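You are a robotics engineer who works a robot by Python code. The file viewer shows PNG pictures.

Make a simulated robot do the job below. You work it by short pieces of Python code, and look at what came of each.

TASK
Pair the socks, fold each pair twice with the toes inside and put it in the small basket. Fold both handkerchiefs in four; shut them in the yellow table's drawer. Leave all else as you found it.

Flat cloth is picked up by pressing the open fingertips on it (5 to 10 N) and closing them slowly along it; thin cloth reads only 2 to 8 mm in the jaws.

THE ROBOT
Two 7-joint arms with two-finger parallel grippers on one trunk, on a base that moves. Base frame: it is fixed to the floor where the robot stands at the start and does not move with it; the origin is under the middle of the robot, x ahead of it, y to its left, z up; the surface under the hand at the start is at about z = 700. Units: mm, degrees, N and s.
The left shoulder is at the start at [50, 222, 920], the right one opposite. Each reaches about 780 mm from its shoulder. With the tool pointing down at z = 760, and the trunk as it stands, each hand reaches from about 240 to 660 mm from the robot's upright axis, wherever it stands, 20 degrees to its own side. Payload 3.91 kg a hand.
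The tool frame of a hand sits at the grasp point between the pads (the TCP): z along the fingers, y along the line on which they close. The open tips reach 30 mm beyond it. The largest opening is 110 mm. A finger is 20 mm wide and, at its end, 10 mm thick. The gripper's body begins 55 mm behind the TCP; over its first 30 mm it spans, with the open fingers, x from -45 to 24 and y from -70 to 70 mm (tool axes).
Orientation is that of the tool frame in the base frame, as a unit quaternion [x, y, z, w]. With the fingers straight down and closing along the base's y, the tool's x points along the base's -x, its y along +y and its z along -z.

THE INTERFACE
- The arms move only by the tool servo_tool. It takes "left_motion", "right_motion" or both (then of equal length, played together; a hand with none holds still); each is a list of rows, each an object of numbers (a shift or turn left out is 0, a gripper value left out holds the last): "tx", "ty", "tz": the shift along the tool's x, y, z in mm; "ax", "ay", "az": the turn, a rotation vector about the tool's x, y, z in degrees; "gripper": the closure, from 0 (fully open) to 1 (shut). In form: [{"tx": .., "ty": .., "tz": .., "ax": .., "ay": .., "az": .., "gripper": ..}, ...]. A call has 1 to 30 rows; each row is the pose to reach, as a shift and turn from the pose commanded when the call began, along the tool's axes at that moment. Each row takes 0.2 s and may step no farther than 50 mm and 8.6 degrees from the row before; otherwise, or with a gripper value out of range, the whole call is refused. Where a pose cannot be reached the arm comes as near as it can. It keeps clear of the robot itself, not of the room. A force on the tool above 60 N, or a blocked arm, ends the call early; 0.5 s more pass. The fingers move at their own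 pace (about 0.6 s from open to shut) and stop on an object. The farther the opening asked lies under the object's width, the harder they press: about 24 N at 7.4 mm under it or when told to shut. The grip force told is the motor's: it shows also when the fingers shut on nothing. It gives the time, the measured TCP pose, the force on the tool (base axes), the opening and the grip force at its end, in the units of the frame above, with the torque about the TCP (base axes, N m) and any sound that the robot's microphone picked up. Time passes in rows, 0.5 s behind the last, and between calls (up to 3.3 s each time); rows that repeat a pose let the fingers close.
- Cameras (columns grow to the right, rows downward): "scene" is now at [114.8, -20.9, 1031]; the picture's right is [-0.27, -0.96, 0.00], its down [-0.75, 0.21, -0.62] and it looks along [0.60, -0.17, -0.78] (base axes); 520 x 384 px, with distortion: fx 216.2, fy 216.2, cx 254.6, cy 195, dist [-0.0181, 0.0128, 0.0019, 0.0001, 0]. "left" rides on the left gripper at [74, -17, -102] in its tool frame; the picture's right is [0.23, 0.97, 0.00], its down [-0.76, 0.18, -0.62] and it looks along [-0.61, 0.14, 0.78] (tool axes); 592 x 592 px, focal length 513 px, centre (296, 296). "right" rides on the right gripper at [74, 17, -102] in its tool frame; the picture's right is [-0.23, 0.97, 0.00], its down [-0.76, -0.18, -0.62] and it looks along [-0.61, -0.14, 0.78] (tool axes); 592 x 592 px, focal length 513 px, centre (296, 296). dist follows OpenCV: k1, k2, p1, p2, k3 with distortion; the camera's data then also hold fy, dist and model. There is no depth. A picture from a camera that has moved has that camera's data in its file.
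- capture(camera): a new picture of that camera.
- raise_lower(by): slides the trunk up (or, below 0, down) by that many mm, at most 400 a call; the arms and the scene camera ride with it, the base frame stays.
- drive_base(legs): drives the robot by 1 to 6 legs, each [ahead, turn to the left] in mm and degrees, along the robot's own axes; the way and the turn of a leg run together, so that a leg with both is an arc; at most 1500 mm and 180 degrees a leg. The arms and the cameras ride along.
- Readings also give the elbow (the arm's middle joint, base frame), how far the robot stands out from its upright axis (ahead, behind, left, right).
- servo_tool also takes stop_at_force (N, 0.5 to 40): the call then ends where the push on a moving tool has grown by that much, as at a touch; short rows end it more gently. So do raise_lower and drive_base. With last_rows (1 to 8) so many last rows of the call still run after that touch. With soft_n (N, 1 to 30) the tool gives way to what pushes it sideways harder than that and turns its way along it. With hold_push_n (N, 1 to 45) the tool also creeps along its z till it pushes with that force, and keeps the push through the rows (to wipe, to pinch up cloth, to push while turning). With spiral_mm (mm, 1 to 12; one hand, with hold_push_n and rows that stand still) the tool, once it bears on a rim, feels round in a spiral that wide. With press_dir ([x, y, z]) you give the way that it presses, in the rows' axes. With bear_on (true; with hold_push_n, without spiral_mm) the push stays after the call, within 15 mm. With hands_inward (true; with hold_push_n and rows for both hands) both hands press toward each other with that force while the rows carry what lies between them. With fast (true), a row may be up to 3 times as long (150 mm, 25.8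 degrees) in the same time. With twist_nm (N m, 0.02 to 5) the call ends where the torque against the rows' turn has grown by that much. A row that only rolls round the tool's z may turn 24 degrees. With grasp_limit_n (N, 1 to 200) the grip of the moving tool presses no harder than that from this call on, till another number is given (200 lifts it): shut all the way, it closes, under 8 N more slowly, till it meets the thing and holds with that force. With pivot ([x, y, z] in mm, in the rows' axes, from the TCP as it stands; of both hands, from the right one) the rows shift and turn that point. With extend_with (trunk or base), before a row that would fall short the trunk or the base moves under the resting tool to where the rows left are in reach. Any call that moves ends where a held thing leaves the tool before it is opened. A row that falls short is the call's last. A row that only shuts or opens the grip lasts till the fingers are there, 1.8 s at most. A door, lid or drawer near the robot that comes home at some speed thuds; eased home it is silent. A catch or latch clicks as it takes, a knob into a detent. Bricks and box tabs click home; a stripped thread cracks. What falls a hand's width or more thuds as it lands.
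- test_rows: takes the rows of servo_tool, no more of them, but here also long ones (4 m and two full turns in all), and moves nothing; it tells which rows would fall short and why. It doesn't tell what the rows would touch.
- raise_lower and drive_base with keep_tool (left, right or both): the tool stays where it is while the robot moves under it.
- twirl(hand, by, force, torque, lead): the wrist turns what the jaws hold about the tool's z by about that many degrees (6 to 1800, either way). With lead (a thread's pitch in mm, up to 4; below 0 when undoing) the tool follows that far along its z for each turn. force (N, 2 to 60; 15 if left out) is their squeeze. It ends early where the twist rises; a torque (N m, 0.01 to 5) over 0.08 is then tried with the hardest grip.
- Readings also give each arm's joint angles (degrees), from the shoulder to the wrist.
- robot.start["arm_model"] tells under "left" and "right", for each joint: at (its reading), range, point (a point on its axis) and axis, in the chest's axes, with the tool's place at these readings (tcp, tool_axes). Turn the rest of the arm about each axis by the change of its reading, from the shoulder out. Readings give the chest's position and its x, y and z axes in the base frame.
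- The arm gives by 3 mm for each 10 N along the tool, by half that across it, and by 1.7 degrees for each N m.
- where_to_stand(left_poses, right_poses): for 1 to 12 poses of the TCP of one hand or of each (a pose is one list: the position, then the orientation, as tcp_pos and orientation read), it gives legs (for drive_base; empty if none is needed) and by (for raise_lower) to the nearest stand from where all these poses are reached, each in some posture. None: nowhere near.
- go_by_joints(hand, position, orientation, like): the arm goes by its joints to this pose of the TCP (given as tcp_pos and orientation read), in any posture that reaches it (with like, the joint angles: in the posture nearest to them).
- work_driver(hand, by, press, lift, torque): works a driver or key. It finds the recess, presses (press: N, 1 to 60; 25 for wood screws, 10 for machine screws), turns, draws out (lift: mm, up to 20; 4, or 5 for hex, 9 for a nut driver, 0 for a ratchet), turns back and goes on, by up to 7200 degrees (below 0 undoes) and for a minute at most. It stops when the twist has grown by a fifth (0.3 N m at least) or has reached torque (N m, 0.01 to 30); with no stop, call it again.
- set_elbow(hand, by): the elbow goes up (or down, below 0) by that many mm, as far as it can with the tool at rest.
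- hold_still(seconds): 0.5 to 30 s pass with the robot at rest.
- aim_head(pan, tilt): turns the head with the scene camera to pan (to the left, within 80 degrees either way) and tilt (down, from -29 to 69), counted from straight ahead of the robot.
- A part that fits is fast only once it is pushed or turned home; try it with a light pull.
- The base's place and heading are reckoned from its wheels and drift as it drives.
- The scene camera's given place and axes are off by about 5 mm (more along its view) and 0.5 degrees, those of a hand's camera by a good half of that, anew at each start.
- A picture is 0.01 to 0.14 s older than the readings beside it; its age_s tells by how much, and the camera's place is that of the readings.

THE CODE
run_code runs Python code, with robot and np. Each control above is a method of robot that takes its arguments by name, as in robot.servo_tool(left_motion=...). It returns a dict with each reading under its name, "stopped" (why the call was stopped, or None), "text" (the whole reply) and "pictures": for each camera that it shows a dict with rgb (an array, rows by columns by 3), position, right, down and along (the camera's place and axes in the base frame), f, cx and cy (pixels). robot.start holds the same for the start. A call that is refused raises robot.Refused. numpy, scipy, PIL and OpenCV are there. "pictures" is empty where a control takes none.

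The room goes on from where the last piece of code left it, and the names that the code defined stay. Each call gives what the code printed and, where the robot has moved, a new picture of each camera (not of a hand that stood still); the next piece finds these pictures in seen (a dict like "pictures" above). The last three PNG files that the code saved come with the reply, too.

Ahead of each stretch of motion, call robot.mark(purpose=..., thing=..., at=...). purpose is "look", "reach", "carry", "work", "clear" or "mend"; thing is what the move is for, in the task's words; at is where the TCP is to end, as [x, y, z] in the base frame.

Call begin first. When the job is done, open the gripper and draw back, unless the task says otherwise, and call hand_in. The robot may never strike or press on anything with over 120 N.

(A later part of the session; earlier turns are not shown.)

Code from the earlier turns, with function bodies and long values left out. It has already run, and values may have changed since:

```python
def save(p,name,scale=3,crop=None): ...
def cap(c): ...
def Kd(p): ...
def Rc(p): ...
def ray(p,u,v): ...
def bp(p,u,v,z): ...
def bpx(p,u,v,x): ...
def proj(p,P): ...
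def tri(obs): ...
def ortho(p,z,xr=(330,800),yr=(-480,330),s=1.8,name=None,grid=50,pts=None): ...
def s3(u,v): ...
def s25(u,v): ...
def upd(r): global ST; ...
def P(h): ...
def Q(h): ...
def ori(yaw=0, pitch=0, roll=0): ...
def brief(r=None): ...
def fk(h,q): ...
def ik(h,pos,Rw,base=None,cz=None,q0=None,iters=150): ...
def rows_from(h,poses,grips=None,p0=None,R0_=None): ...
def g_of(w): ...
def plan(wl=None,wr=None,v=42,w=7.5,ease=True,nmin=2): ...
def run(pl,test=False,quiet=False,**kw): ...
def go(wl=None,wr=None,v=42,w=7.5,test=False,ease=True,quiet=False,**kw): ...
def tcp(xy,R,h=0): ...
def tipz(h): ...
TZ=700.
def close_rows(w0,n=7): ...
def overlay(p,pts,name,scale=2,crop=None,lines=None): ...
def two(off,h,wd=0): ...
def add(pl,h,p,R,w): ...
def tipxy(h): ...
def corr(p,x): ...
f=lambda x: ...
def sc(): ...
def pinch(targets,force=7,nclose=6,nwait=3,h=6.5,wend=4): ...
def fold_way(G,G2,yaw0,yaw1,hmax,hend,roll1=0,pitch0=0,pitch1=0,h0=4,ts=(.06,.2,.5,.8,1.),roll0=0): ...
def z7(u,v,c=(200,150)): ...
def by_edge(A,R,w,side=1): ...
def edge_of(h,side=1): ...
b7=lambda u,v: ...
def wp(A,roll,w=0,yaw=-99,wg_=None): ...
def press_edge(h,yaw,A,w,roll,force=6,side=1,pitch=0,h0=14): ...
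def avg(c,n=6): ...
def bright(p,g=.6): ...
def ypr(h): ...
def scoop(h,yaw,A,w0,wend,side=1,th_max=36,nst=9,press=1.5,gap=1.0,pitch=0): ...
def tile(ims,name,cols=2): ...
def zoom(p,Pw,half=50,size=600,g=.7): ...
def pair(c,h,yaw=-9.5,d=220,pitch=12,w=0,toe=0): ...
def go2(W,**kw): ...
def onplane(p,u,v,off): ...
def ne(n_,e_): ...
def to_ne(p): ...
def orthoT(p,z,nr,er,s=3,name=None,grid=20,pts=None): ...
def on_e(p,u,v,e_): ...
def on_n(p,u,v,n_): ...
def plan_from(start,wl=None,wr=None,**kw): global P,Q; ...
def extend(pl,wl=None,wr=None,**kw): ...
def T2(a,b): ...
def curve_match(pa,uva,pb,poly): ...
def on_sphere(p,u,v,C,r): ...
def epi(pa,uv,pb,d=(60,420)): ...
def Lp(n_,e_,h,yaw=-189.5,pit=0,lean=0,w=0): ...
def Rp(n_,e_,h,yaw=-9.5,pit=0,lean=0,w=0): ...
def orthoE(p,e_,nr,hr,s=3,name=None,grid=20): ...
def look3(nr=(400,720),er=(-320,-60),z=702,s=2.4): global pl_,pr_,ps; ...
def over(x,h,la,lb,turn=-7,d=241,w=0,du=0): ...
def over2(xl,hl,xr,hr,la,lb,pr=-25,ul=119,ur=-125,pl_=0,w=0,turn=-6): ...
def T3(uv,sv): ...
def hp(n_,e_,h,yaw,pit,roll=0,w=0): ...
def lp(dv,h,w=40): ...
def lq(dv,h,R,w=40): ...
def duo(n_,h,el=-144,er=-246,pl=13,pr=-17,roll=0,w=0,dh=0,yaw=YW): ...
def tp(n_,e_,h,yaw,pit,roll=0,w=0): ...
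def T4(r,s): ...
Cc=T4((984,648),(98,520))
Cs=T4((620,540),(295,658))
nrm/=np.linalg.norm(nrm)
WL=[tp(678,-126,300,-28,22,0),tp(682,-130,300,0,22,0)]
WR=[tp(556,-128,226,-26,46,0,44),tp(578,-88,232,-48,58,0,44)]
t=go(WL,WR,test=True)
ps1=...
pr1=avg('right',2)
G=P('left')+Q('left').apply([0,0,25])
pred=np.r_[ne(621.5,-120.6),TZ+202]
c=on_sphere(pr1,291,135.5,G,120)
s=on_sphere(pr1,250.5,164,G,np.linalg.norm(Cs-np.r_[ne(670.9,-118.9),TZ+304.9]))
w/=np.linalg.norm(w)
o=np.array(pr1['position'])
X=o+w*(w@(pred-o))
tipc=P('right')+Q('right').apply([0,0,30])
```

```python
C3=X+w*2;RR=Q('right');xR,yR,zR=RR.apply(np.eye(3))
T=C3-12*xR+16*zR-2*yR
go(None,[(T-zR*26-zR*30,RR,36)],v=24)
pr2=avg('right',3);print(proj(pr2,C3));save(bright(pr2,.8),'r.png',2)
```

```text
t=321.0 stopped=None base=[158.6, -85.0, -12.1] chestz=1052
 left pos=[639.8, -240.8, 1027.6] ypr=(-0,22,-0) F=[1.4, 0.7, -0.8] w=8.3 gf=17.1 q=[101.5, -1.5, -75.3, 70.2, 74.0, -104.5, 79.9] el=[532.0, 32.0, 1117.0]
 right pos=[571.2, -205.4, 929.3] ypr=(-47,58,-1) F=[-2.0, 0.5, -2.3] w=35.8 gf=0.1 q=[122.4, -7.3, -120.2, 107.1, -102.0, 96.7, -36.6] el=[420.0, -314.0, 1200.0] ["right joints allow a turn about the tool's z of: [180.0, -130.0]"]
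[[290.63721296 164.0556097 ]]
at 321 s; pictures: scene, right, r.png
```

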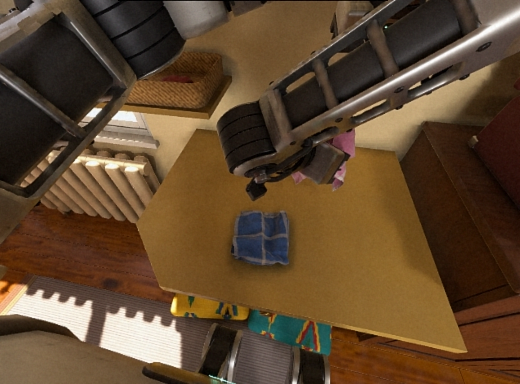

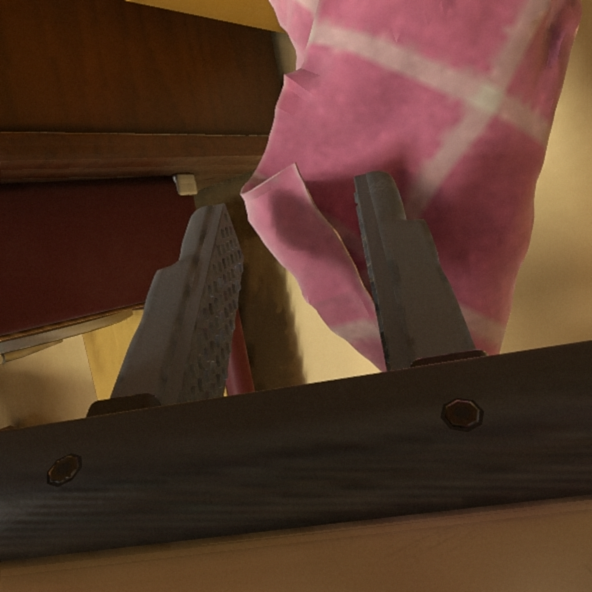

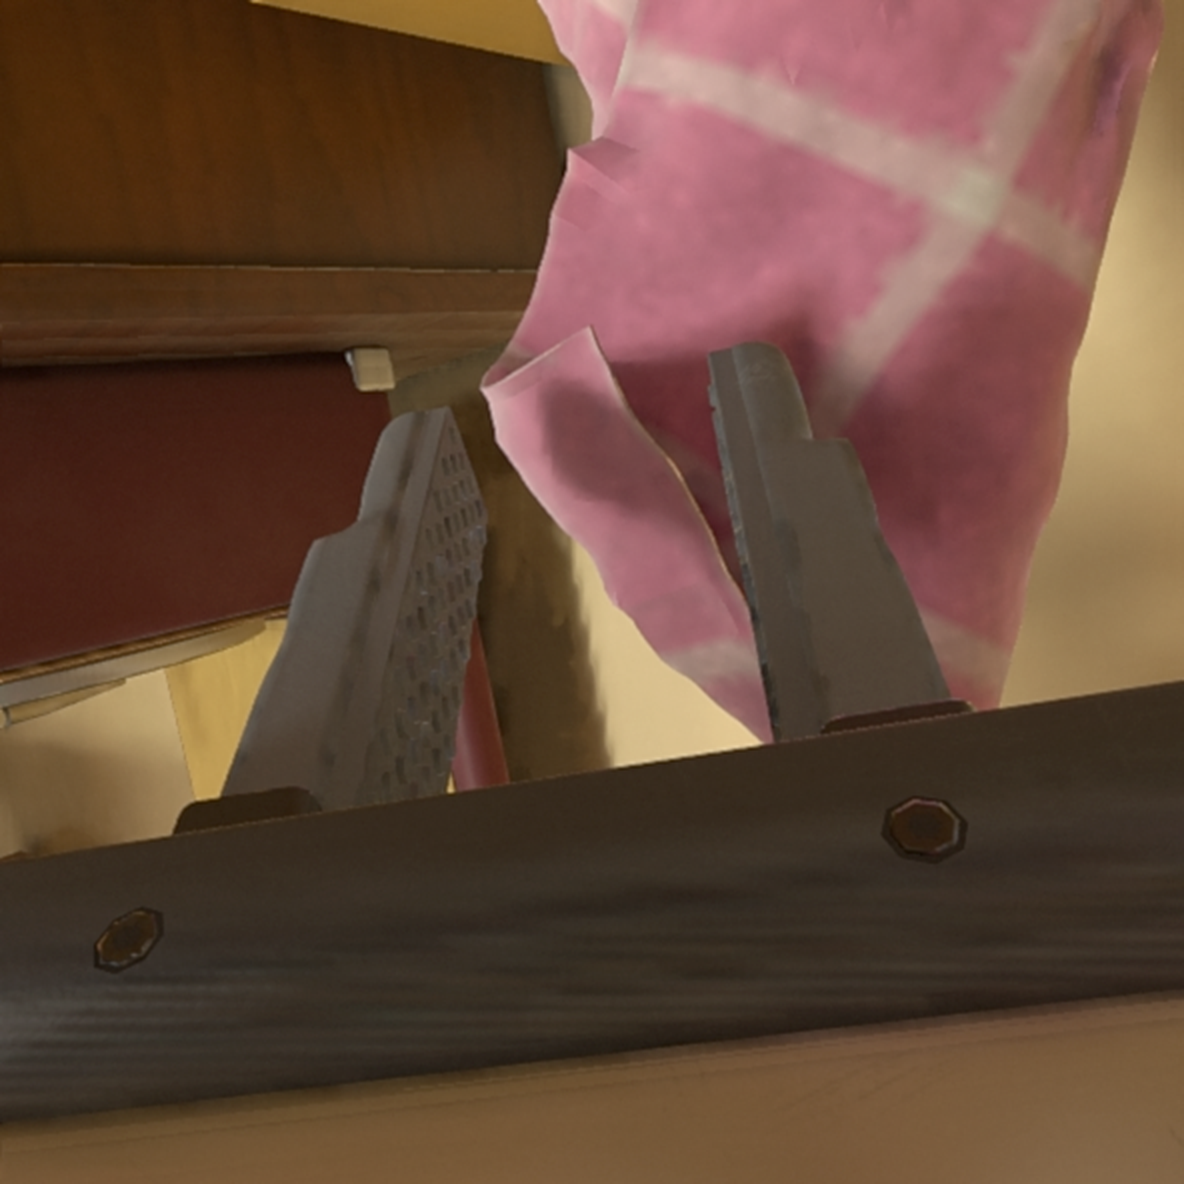

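```python
Xc,res=tri([(pr1,291,135.5),(pr2,294.5,163)]);print(Q('right').inv().apply(Xc-C3).round(1),res)
p0=P('right')+zR*28+yR*1-xR*1
pl={'right':([],[])}
add(pl,'right',p0-zR*12,RR,34);add(pl,'right',p0-zR*1,RR,30)
for i,w_ in enumerate((22,12,0,0,0)): add(pl,'right',p0+zR*.1*i,RR,w_)
run(pl)
save(bright(avg('right',2),.8),'r.png',2)
```

```text
[-1.3  0.3  3.2] [array([ 1.5, -0.1]), array([-1.9,  0.2])]
t=323.2 stopped=None base=[158.6, -85.0, -12.1] chestz=1052
 left pos=[639.7, -240.9, 1027.6] ypr=(-0,22,-0) F=[1.4, 0.6, -0.8] w=8.3 gf=17.4 q=[101.5, -1.5, -75.3, 70.2, 74.0, -104.5, 79.9] el=[532.0, 32.0, 1117.0]
 right pos=[588.1, -223.0, 915.5] ypr=(-48,58,-1) F=[-3.0, 0.6, 0.9] w=1.8 gf=23.8 q=[120.5, -5.8, -123.6, 105.5, -105.0, 94.3, -37.6] el=[425.0, -324.0, 1192.1] ["right joints allow a turn about the tool's z of: [90.0, -130.0]"]
at 323 s; pictures: scene, right, r.png
```

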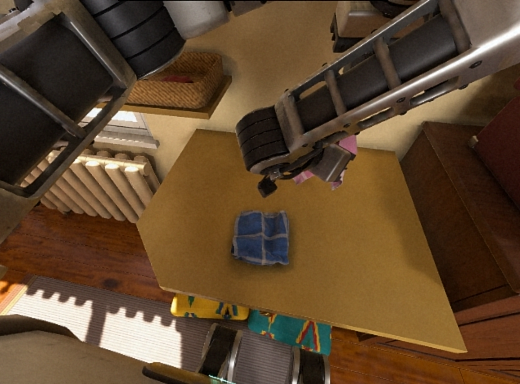

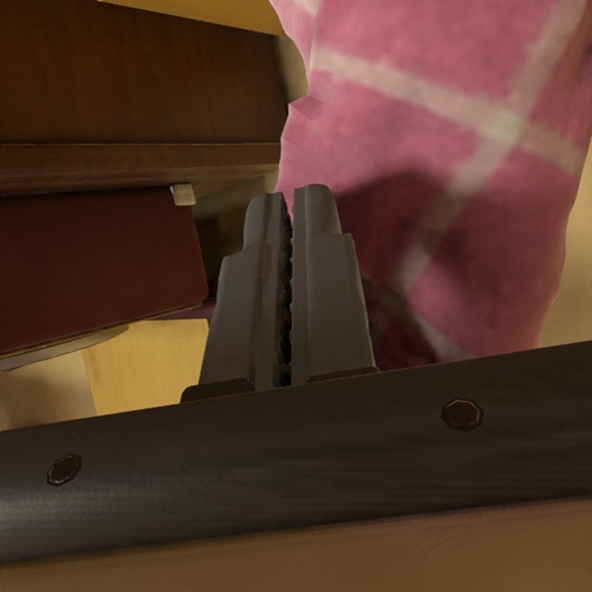

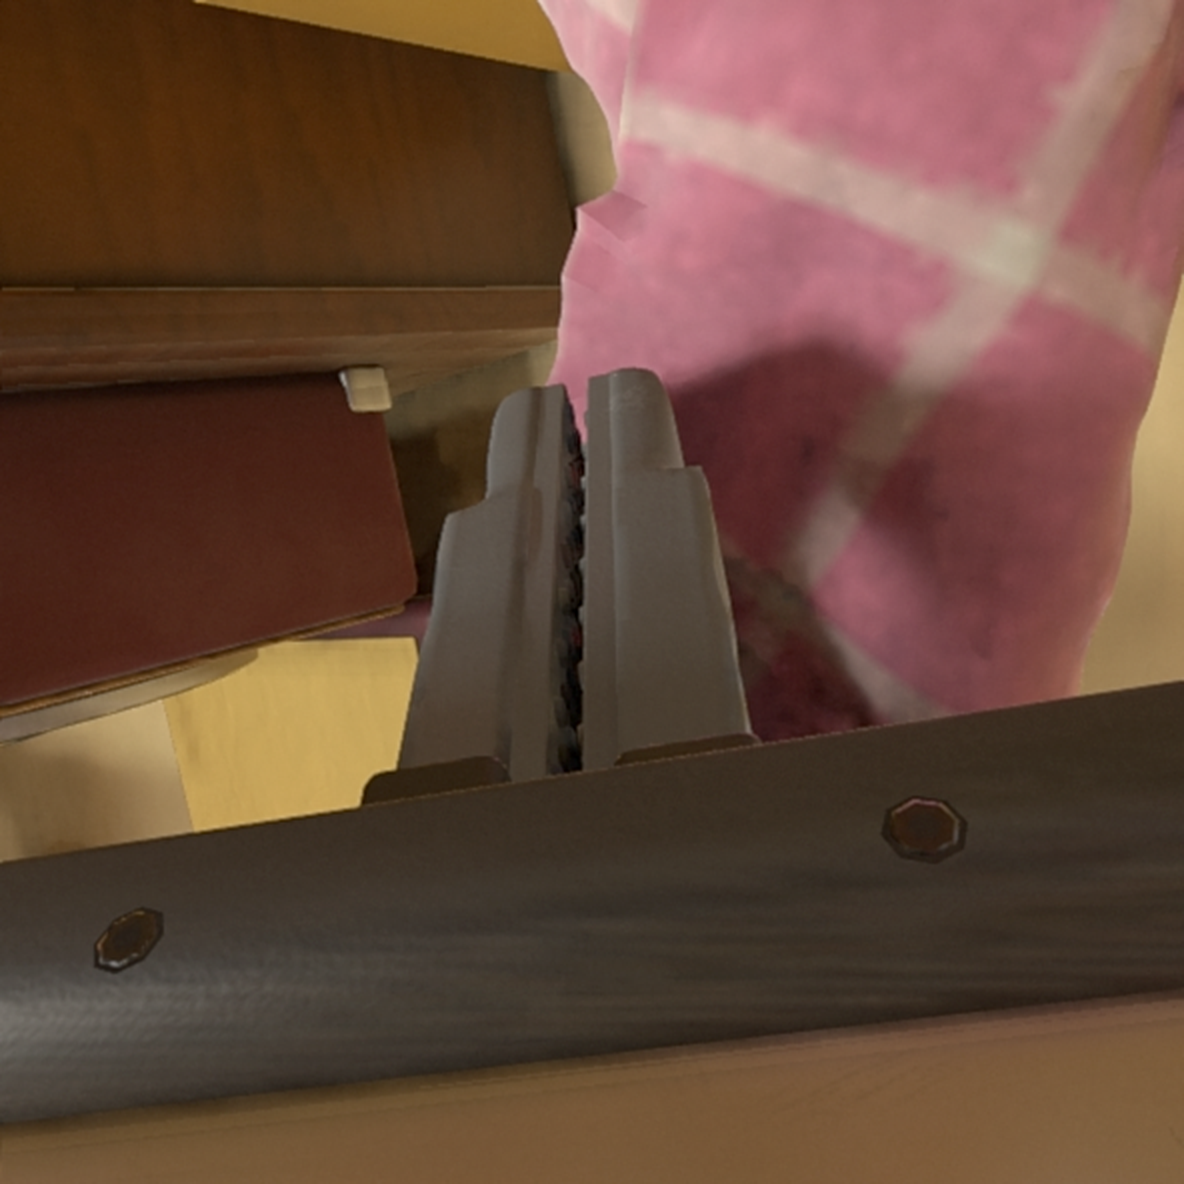

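```python
WL1=[tp(680,-122,292,-30,22,0),tp(668,-105,268,-62,28,0)]
WR1=[tp(615,-172,232,-50,34,0),tp(612,-192,298,-58,8,0)]
WL2=[tp(645,-75,270,-60,34,0,40),tp(580,-85,215,-50,48,0,50)]
WR2=[tp(618,-208,345,-68,5,0),tp(625,-215,392,-78,5,0)]
t=go(WL1+WL2,WR1+WR2,test=True)
if 'every row' in t['text']:
    robot.mark(purpose='mend',thing='pink handkerchief, hang it by a corner',at=[float(a) for a in WR2[-1][0]])
    pl=plan(WL1,WR1,v=30,w=7.5)
    add(pl,'left',*WL1[-1][:2],30);add(pl,'right',WR1[-1][0]+[0,0,4],WR1[-1][1],0)
    extend(pl,WL2,WR2,v=30)
    run(pl)
    for i in range(8): cap('scene')
    ps1=avg('scene',2);pl1=avg('left',2);pr1=avg('right',2)
    save(bright(ps1,.8),'s.png',4,(300,0,520,230));save(bright(pl1,.8),'l.png',2)
```

```text
14 rows: left hand would fall short: row 4 (row 4: the arm would meet the other arm; short by 4.0 mm and 6.0 degrees; the last pose is in reach with the trunk moved by 100.0 mm; with extend_with the robot looks for a place from which the rows are in reach)
right hand would fall short: row 4 (row 4: the arm would meet the other arm; short by 8.0 mm and 3.0 degrees; the last pose is in reach with the trunk moved by -50.0 mm; with extend_with the robot looks for a place from which the rows are in reach)
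at 323 s; pictures: scene
```

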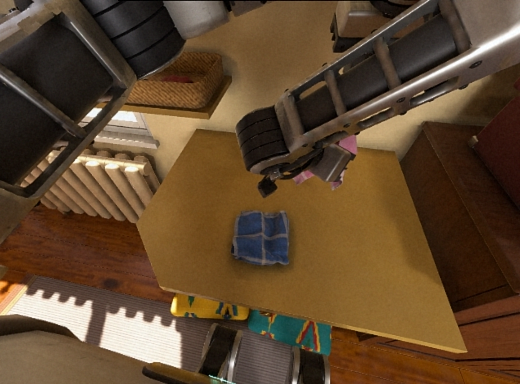

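```python
WL1=[tp(692,-122,290,-32,14,0),tp(690,-112,272,-68,14,0)]
WR1=[tp(622,-178,218,-34,38,0),tp(618,-194,278,-34,12,0)]
WL2=[tp(680,-70,270,-72,24,0,40),tp(620,-60,235,-60,40,0,50),tp(575,-90,212,-50,48,0,50)]
WR2=[tp(616,-210,325,-48,5,0),tp(620,-215,375,-68,5,0),tp(625,-215,392,-78,5,0)]
t=go(WL1+WL2,WR1+WR2,test=True)
if 'every row' in t['text']:
    robot.mark(purpose='mend',thing='pink handkerchief, hang it by a corner',at=[float(a) for a in WR2[-1][0]])
    pl=plan(WL1,WR1,v=30,w=7.5)
    add(pl,'left',*WL1[-1][:2],30);add(pl,'right',WR1[-1][0]+[0,0,4],WR1[-1][1],0)
    extend(pl,WL2,WR2,v=30)
    run(pl)
    for i in range(8): cap('scene')
    ps1=avg('scene',2);pl1=avg('left',2);pr1=avg('right',2)
    save(bright(ps1,.8),'s.png',4,(300,0,520,230));save(bright(pl1,.8),'l.png',2)
```

```text
17 rows: every row is in reach
t=328.0 stopped=None base=[158.6, -85.0, -12.1] chestz=1053
 left pos=[537.8, -167.4, 931.5] ypr=(-50,48,0) F=[0.6, -0.2, -0.6] w=49.9 gf=0.0 q=[71.5, 31.8, -71.5, 134.8, 42.8, -81.9, 58.5] el=[529.0, 205.0, 976.0]
 right pos=[580.1, -313.1, 1121.6] ypr=(-78,5,0) F=[0.9, -2.3, -0.2] w=1.8 gf=23.9 q=[135.2, 22.4, -110.7, 75.0, -54.7, 101.9, -66.5] el=[341.0, -452.0, 1248.0] ["left joints allow a turn about the tool's z of: [330.0, -170.0]", "right joints allow a turn about the tool's z of: [250.0, -110.0]"]
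at 330 s; pictures: scene, right, left, s.png, l.png
```

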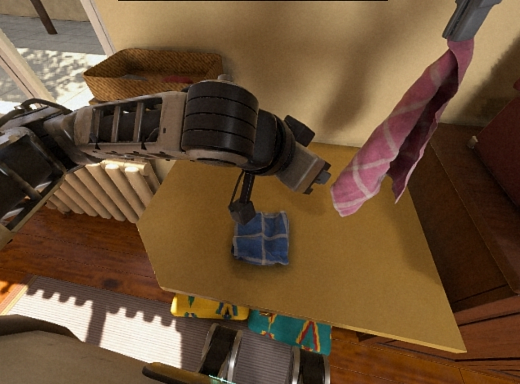

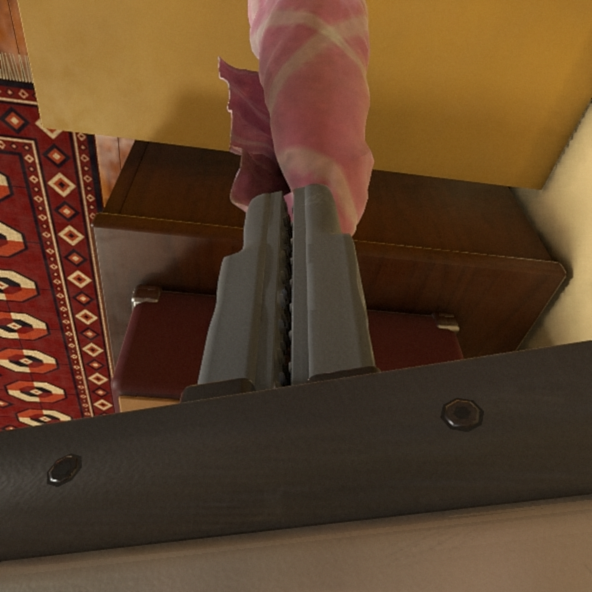

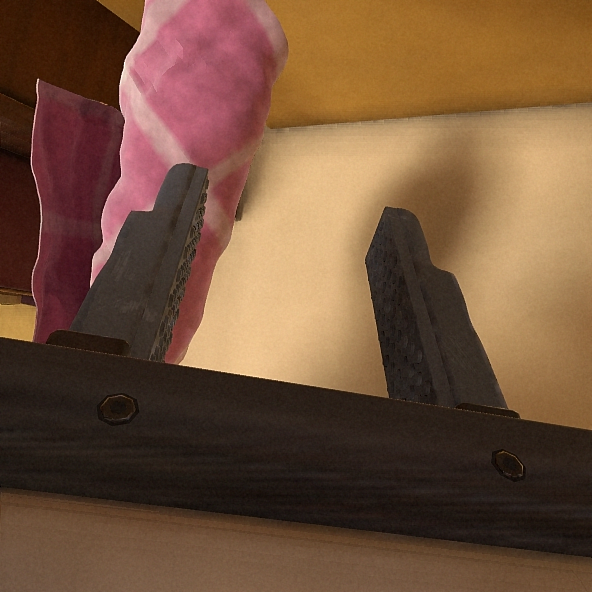

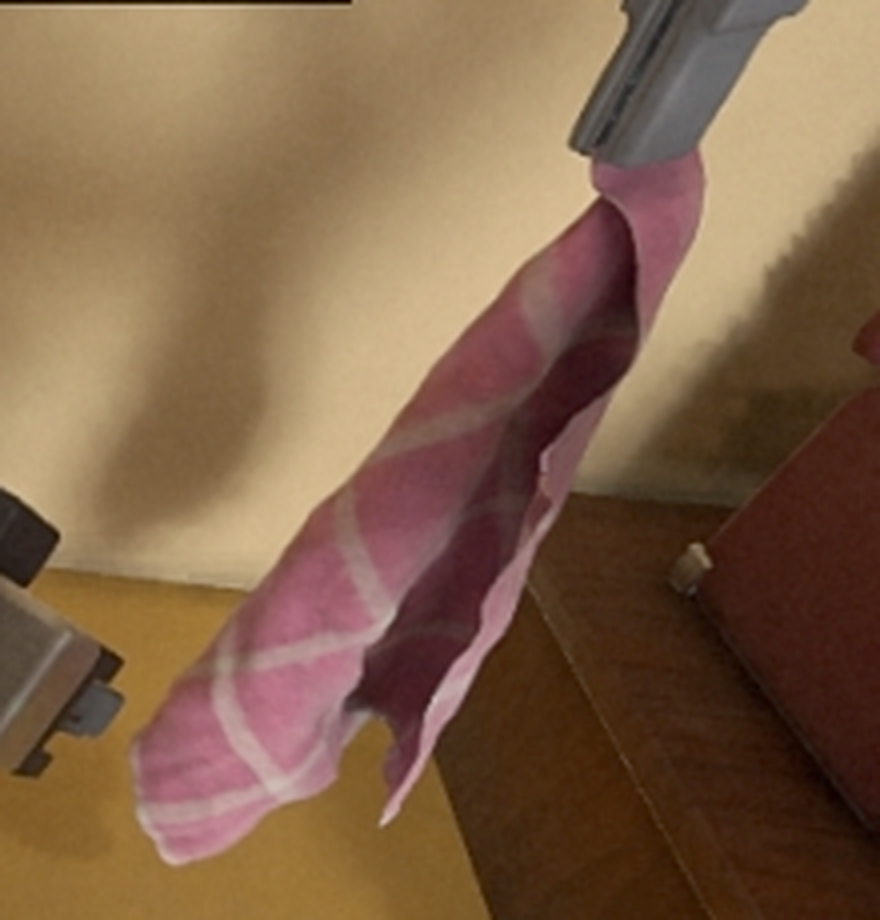

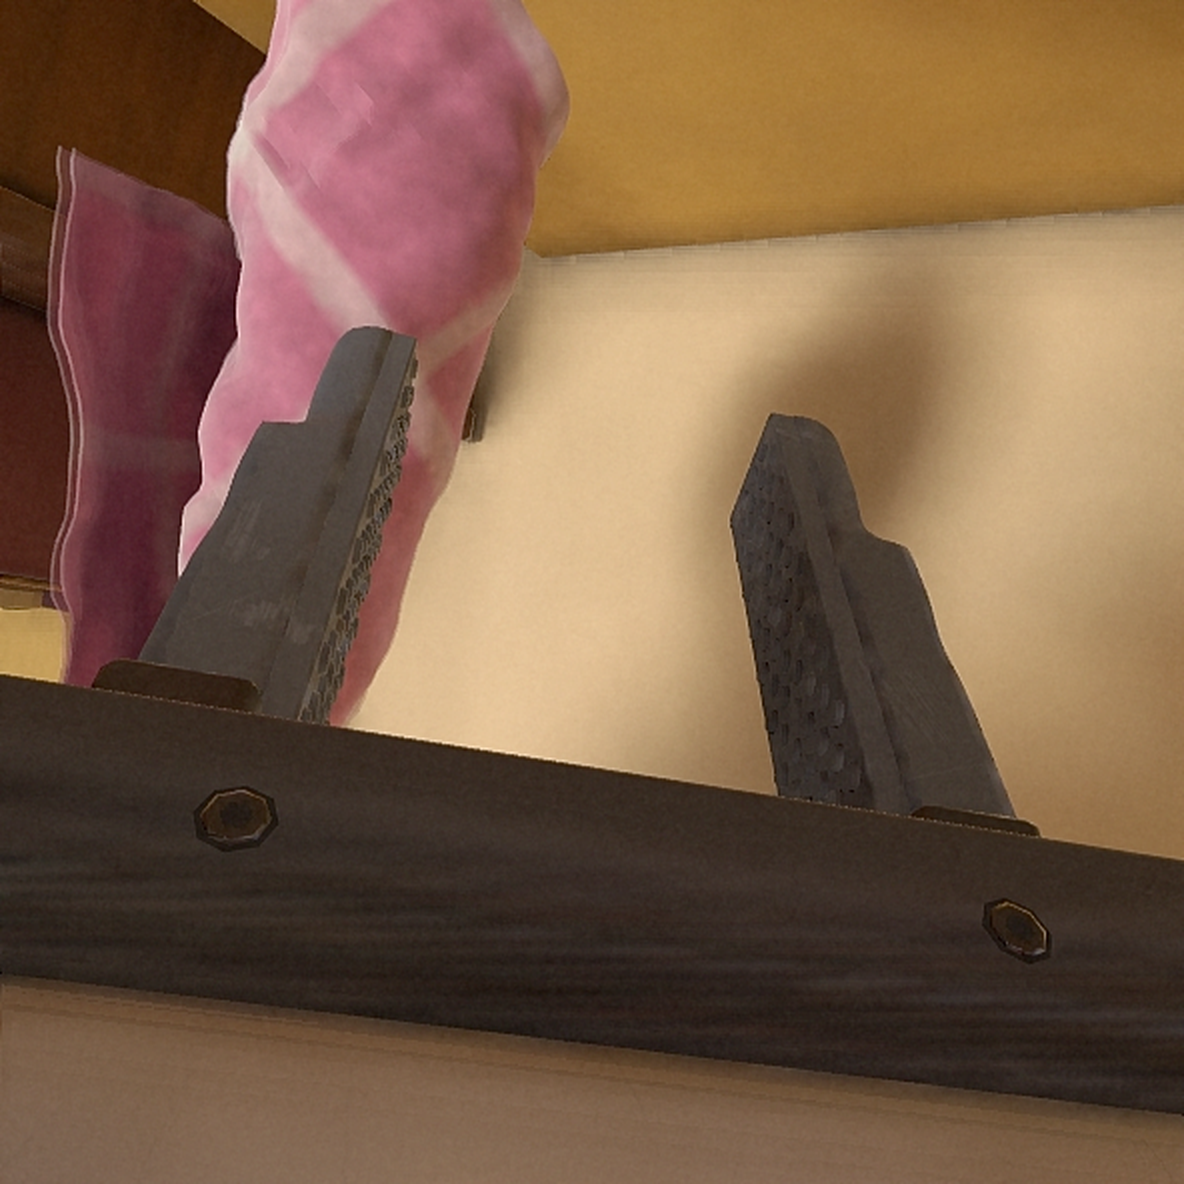

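```python
ps1=avg('scene',3);pl1=avg('left',2);pr1=avg('right',2)
save(bright(pl1,.7),'l.png',4,(0,40,200,360));save(bright(pr1,.7),'r.png',4,(190,0,400,260));save(bright(ps1,.8),'s.png',8,(370,130,450,220))
def nez(X): return np.r_[to_ne(X[:2]),X[2]-TZ].round(0)
X,res=tri([(pl1,35,77),(pr1,219,57),(ps1,395.5,205.5)]);print(nez(X),res);B4=X
print(nez(P('right')+Q('right').apply([0,0,30])))
```

```text
[ 582. -261.  142.] [array([-1.9, -4.7]), array([-1.1,  1. ]), array([-0.2, -1.4])]
[ 625. -215.  392.]
at 331 s; pictures: l.png, r.png, s.png
```

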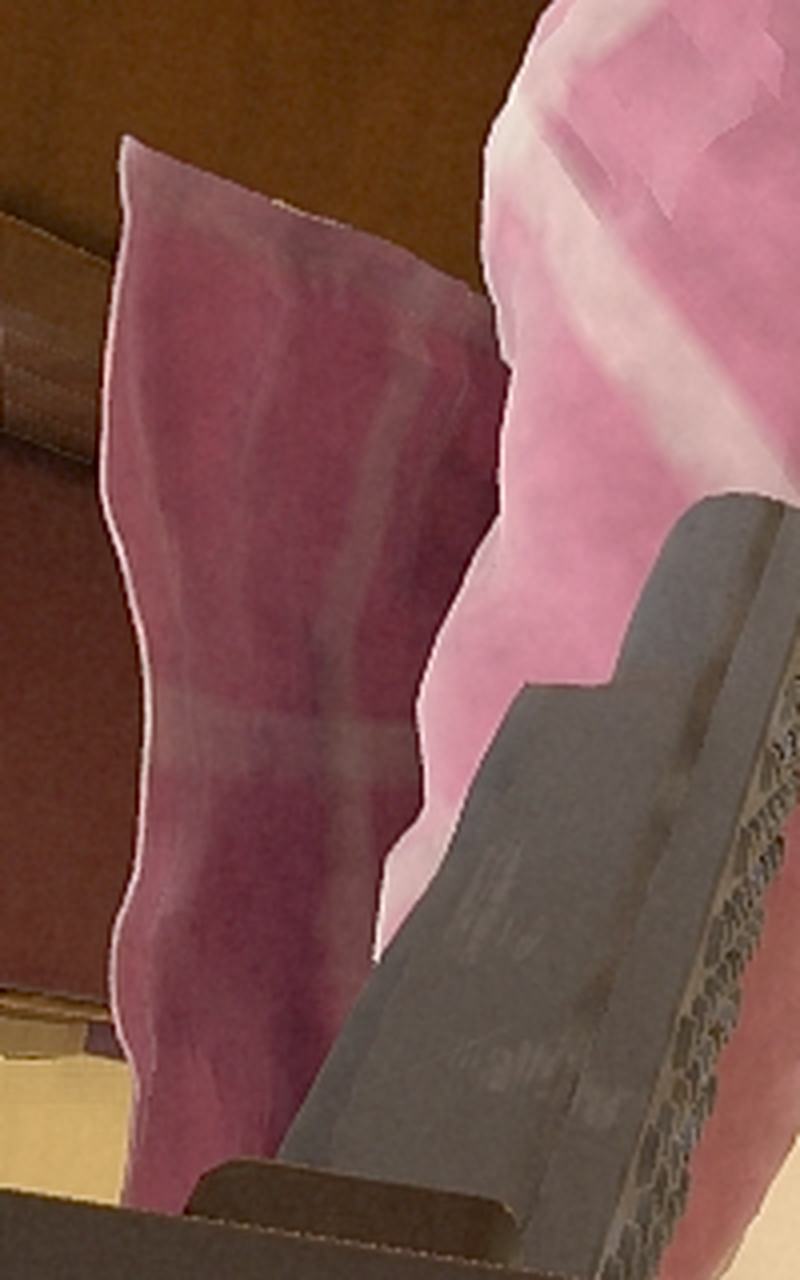

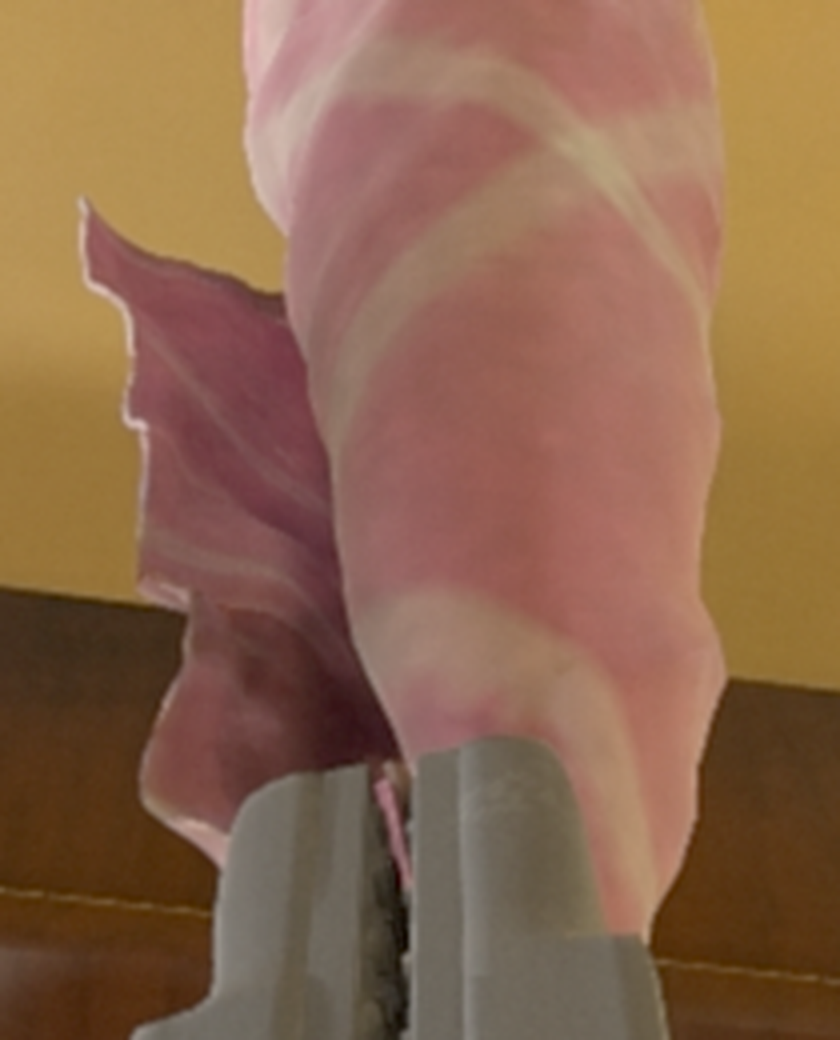

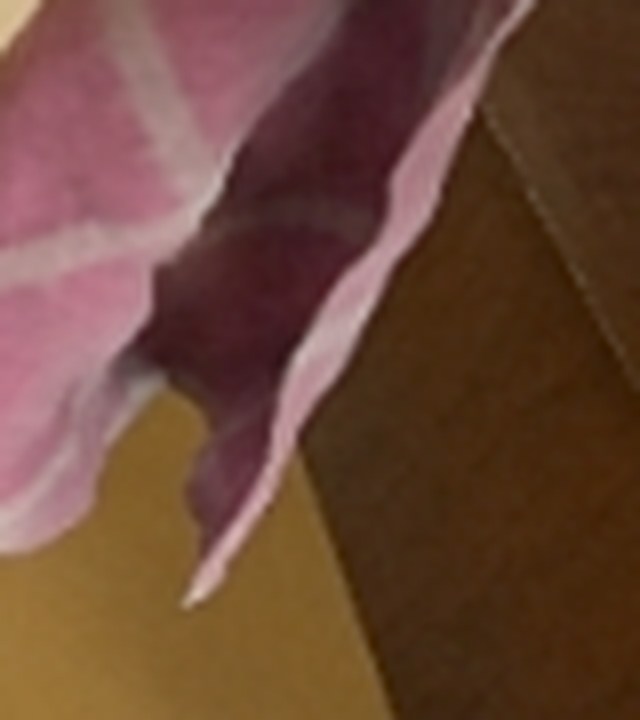

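```python
X,res=tri([(pl1,101,108),(ps1,370+203/8-.5,130+430/8-.5)]);print(nez(X),res,np.degrees(np.arctan2(*(X-B4)[1::-1])))
WR=[tp(645,-180,400,-100,10,0)];WL=[tp(553,-172,180,-46,58,0,44)]
t=go(WL,WR,test=True)
print(ik('left',*tp(600,-215,146,-46,58)[:2]))
if 'every row' in t['text']:
    robot.mark(purpose='mend',thing='pink handkerchief, second corner',at=[float(a) for a in tp(600,-215,146,-46,58)[0]])
    go(WL,WR,v=18,w=4)
    for i in range(8): cap('scene')
    pl1=avg('left',2);pr1=avg('right',2);save(bright(pl1,.75),'l.png',2)
```

```text
[ 634. -272.  140.] [array([5.7, 8.3]), array([0.2, 2.6])] -21.956740154824363
5 rows: every row is in reach
(array([ 63.,   9., -85., 113.,  12., -76.,  68.]), 0.0, 0.0, array([519.,  93., 919.]))
t=332.7 stopped=None base=[158.6, -85.0, -12.1] chestz=1053
 left pos=[499.0, -242.5, 896.2] ypr=(-46,58,-0) F=[-1.5, 0.4, -0.9] w=43.8 gf=0.1 q=[65.3, 14.4, -84.1, 129.6, 15.1, -87.6, 71.2] el=[527.0, 117.0, 932.0]
 right pos=[607.6, -279.2, 1129.7] ypr=(-100,10,-0) F=[-0.7, -0.6, -2.1] w=1.8 gf=23.7 q=[133.8, 8.8, -114.2, 59.4, -53.1, 107.1, -48.8] el=[371.0, -388.0, 1252.0] ["left joints allow a turn about the tool's z of: [210.0, -130.0]", "right joints allow a turn about the tool's z of: [230.0, -120.0]"]
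at 334 s; pictures: scene, right, left, l.png
```

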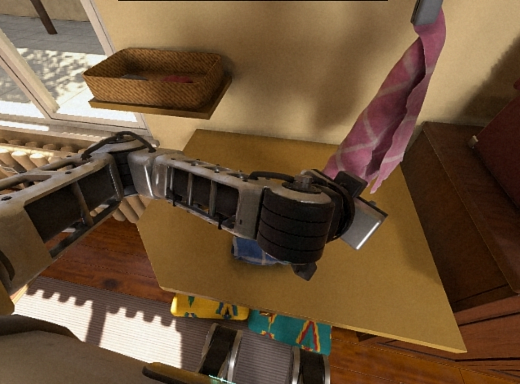

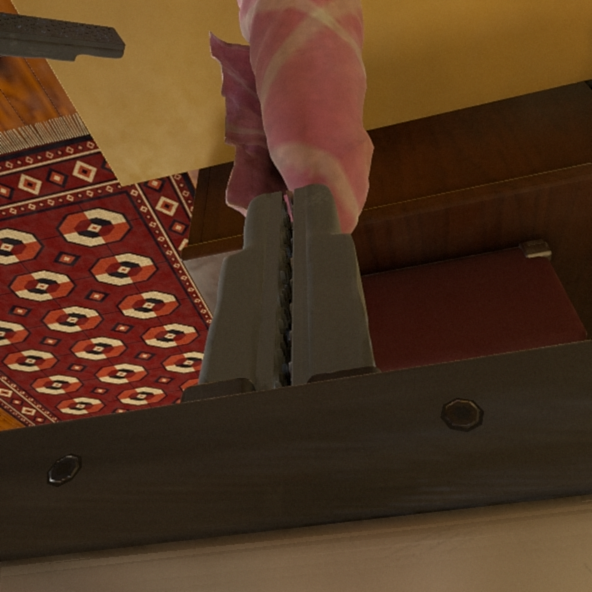

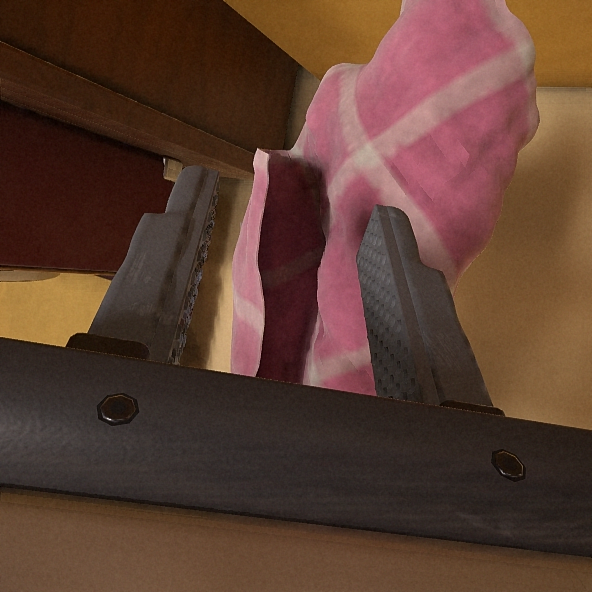

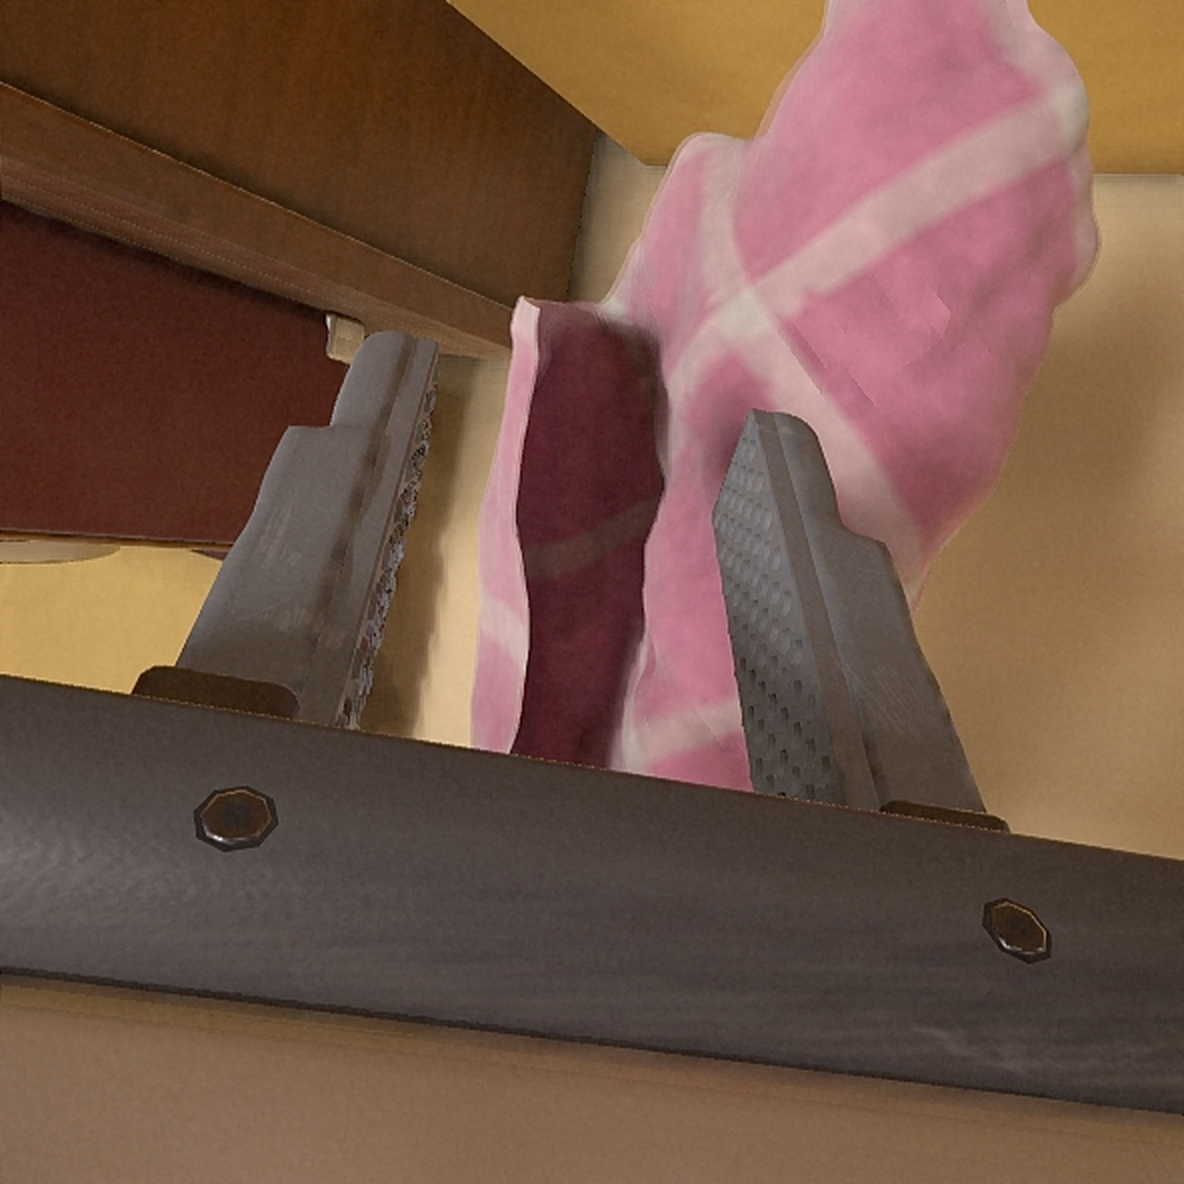

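```python
pl1=avg('left',2);pr1=avg('right',2)
B5,res=tri([(pl1,264,149),(pr1,210,31)]);print(nez(B5),res)
RL=Q('left');xL,yL,zL=RL.apply(np.eye(3));tipc=P('left')+30*zL
print(RL.inv().apply(B5-tipc).round(0))
save(bright(pl1,.75),'l.png',5,(220,110,370,300));save(bright(pr1,.75),'r.png',5,(170,0,320,150))
```

```text
[ 588. -211.  155.] [array([ 2. , -0.4]), array([-0.3,  1.3])]
[ -6. -10.  58.]
at 334 s; pictures: l.png, r.png
```

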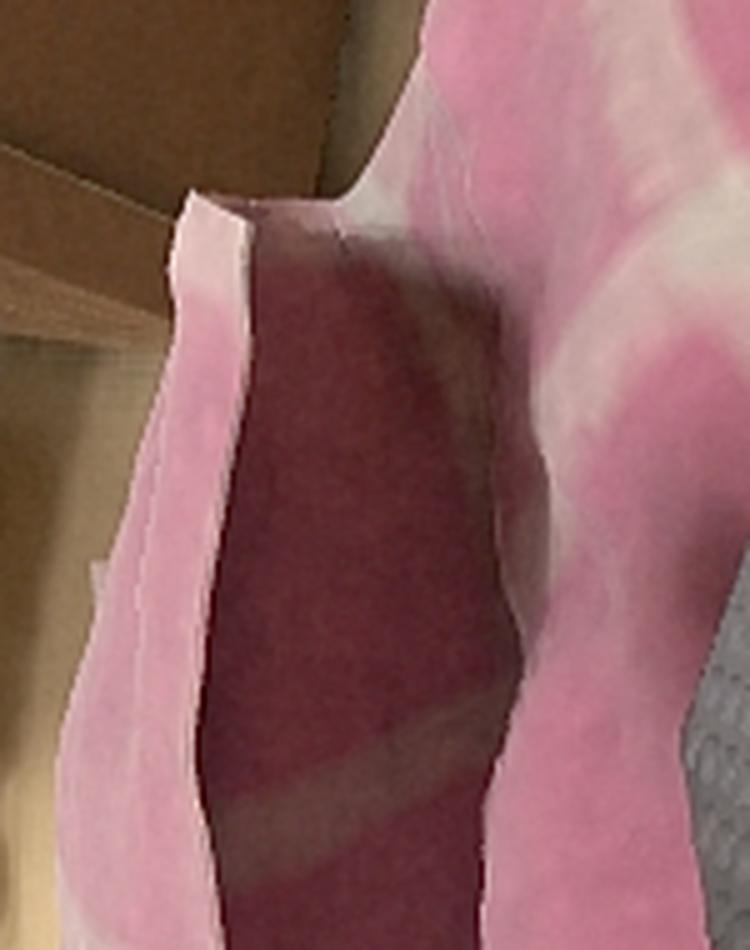

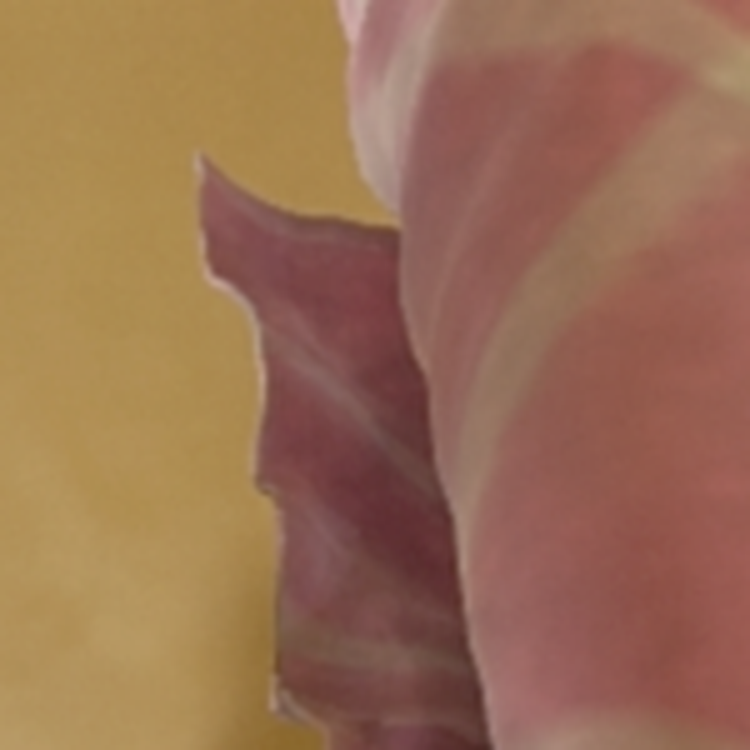

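```python
B5,res=tri([(pl1,269,154),(pr1,209.5,30.5)]);print(nez(B5),res)
w=ray(pl1,269,154);w/=np.linalg.norm(w);o=np.array(pl1['position']);B5=o+w*(w@(B5-o))
T=B5-11*xL+17*zL-2*yL;p0=T-30*zL
pl=plan([(p0-zL*24+xL*2,RL,34),(p0-zL*1,RL,30)],None,v=22)
for i,w_ in enumerate((22,12,0,0,0)): add(pl,'left',p0+zL*.1*i,RL,w_)
run(pl)
save(bright(avg('left',2),.75),'l.png',2)
```

```text
[ 589. -209.  157.] [array([ 0.4, -0.1]), array([-0.1,  0.3])]
t=337.1 stopped=None base=[158.6, -85.0, -12.1] chestz=1053
 left pos=[541.8, -301.7, 872.5] ypr=(-46,58,0) F=[0.6, -0.4, -1.1] w=1.8 gf=23.3 q=[65.3, 7.9, -84.8, 111.8, 14.7, -76.6, 68.3] el=[524.0, 83.0, 931.0]
 right pos=[607.6, -279.3, 1129.8] ypr=(-100,10,-0) F=[-0.7, -0.5, -1.9] w=1.8 gf=24.2 q=[133.8, 8.9, -114.1, 59.5, -53.1, 107.0, -48.8] el=[371.0, -388.0, 1252.0] ["left joints allow a turn about the tool's z of: [190.0, -120.0]"]
at 337 s; pictures: scene, left, l.png
```

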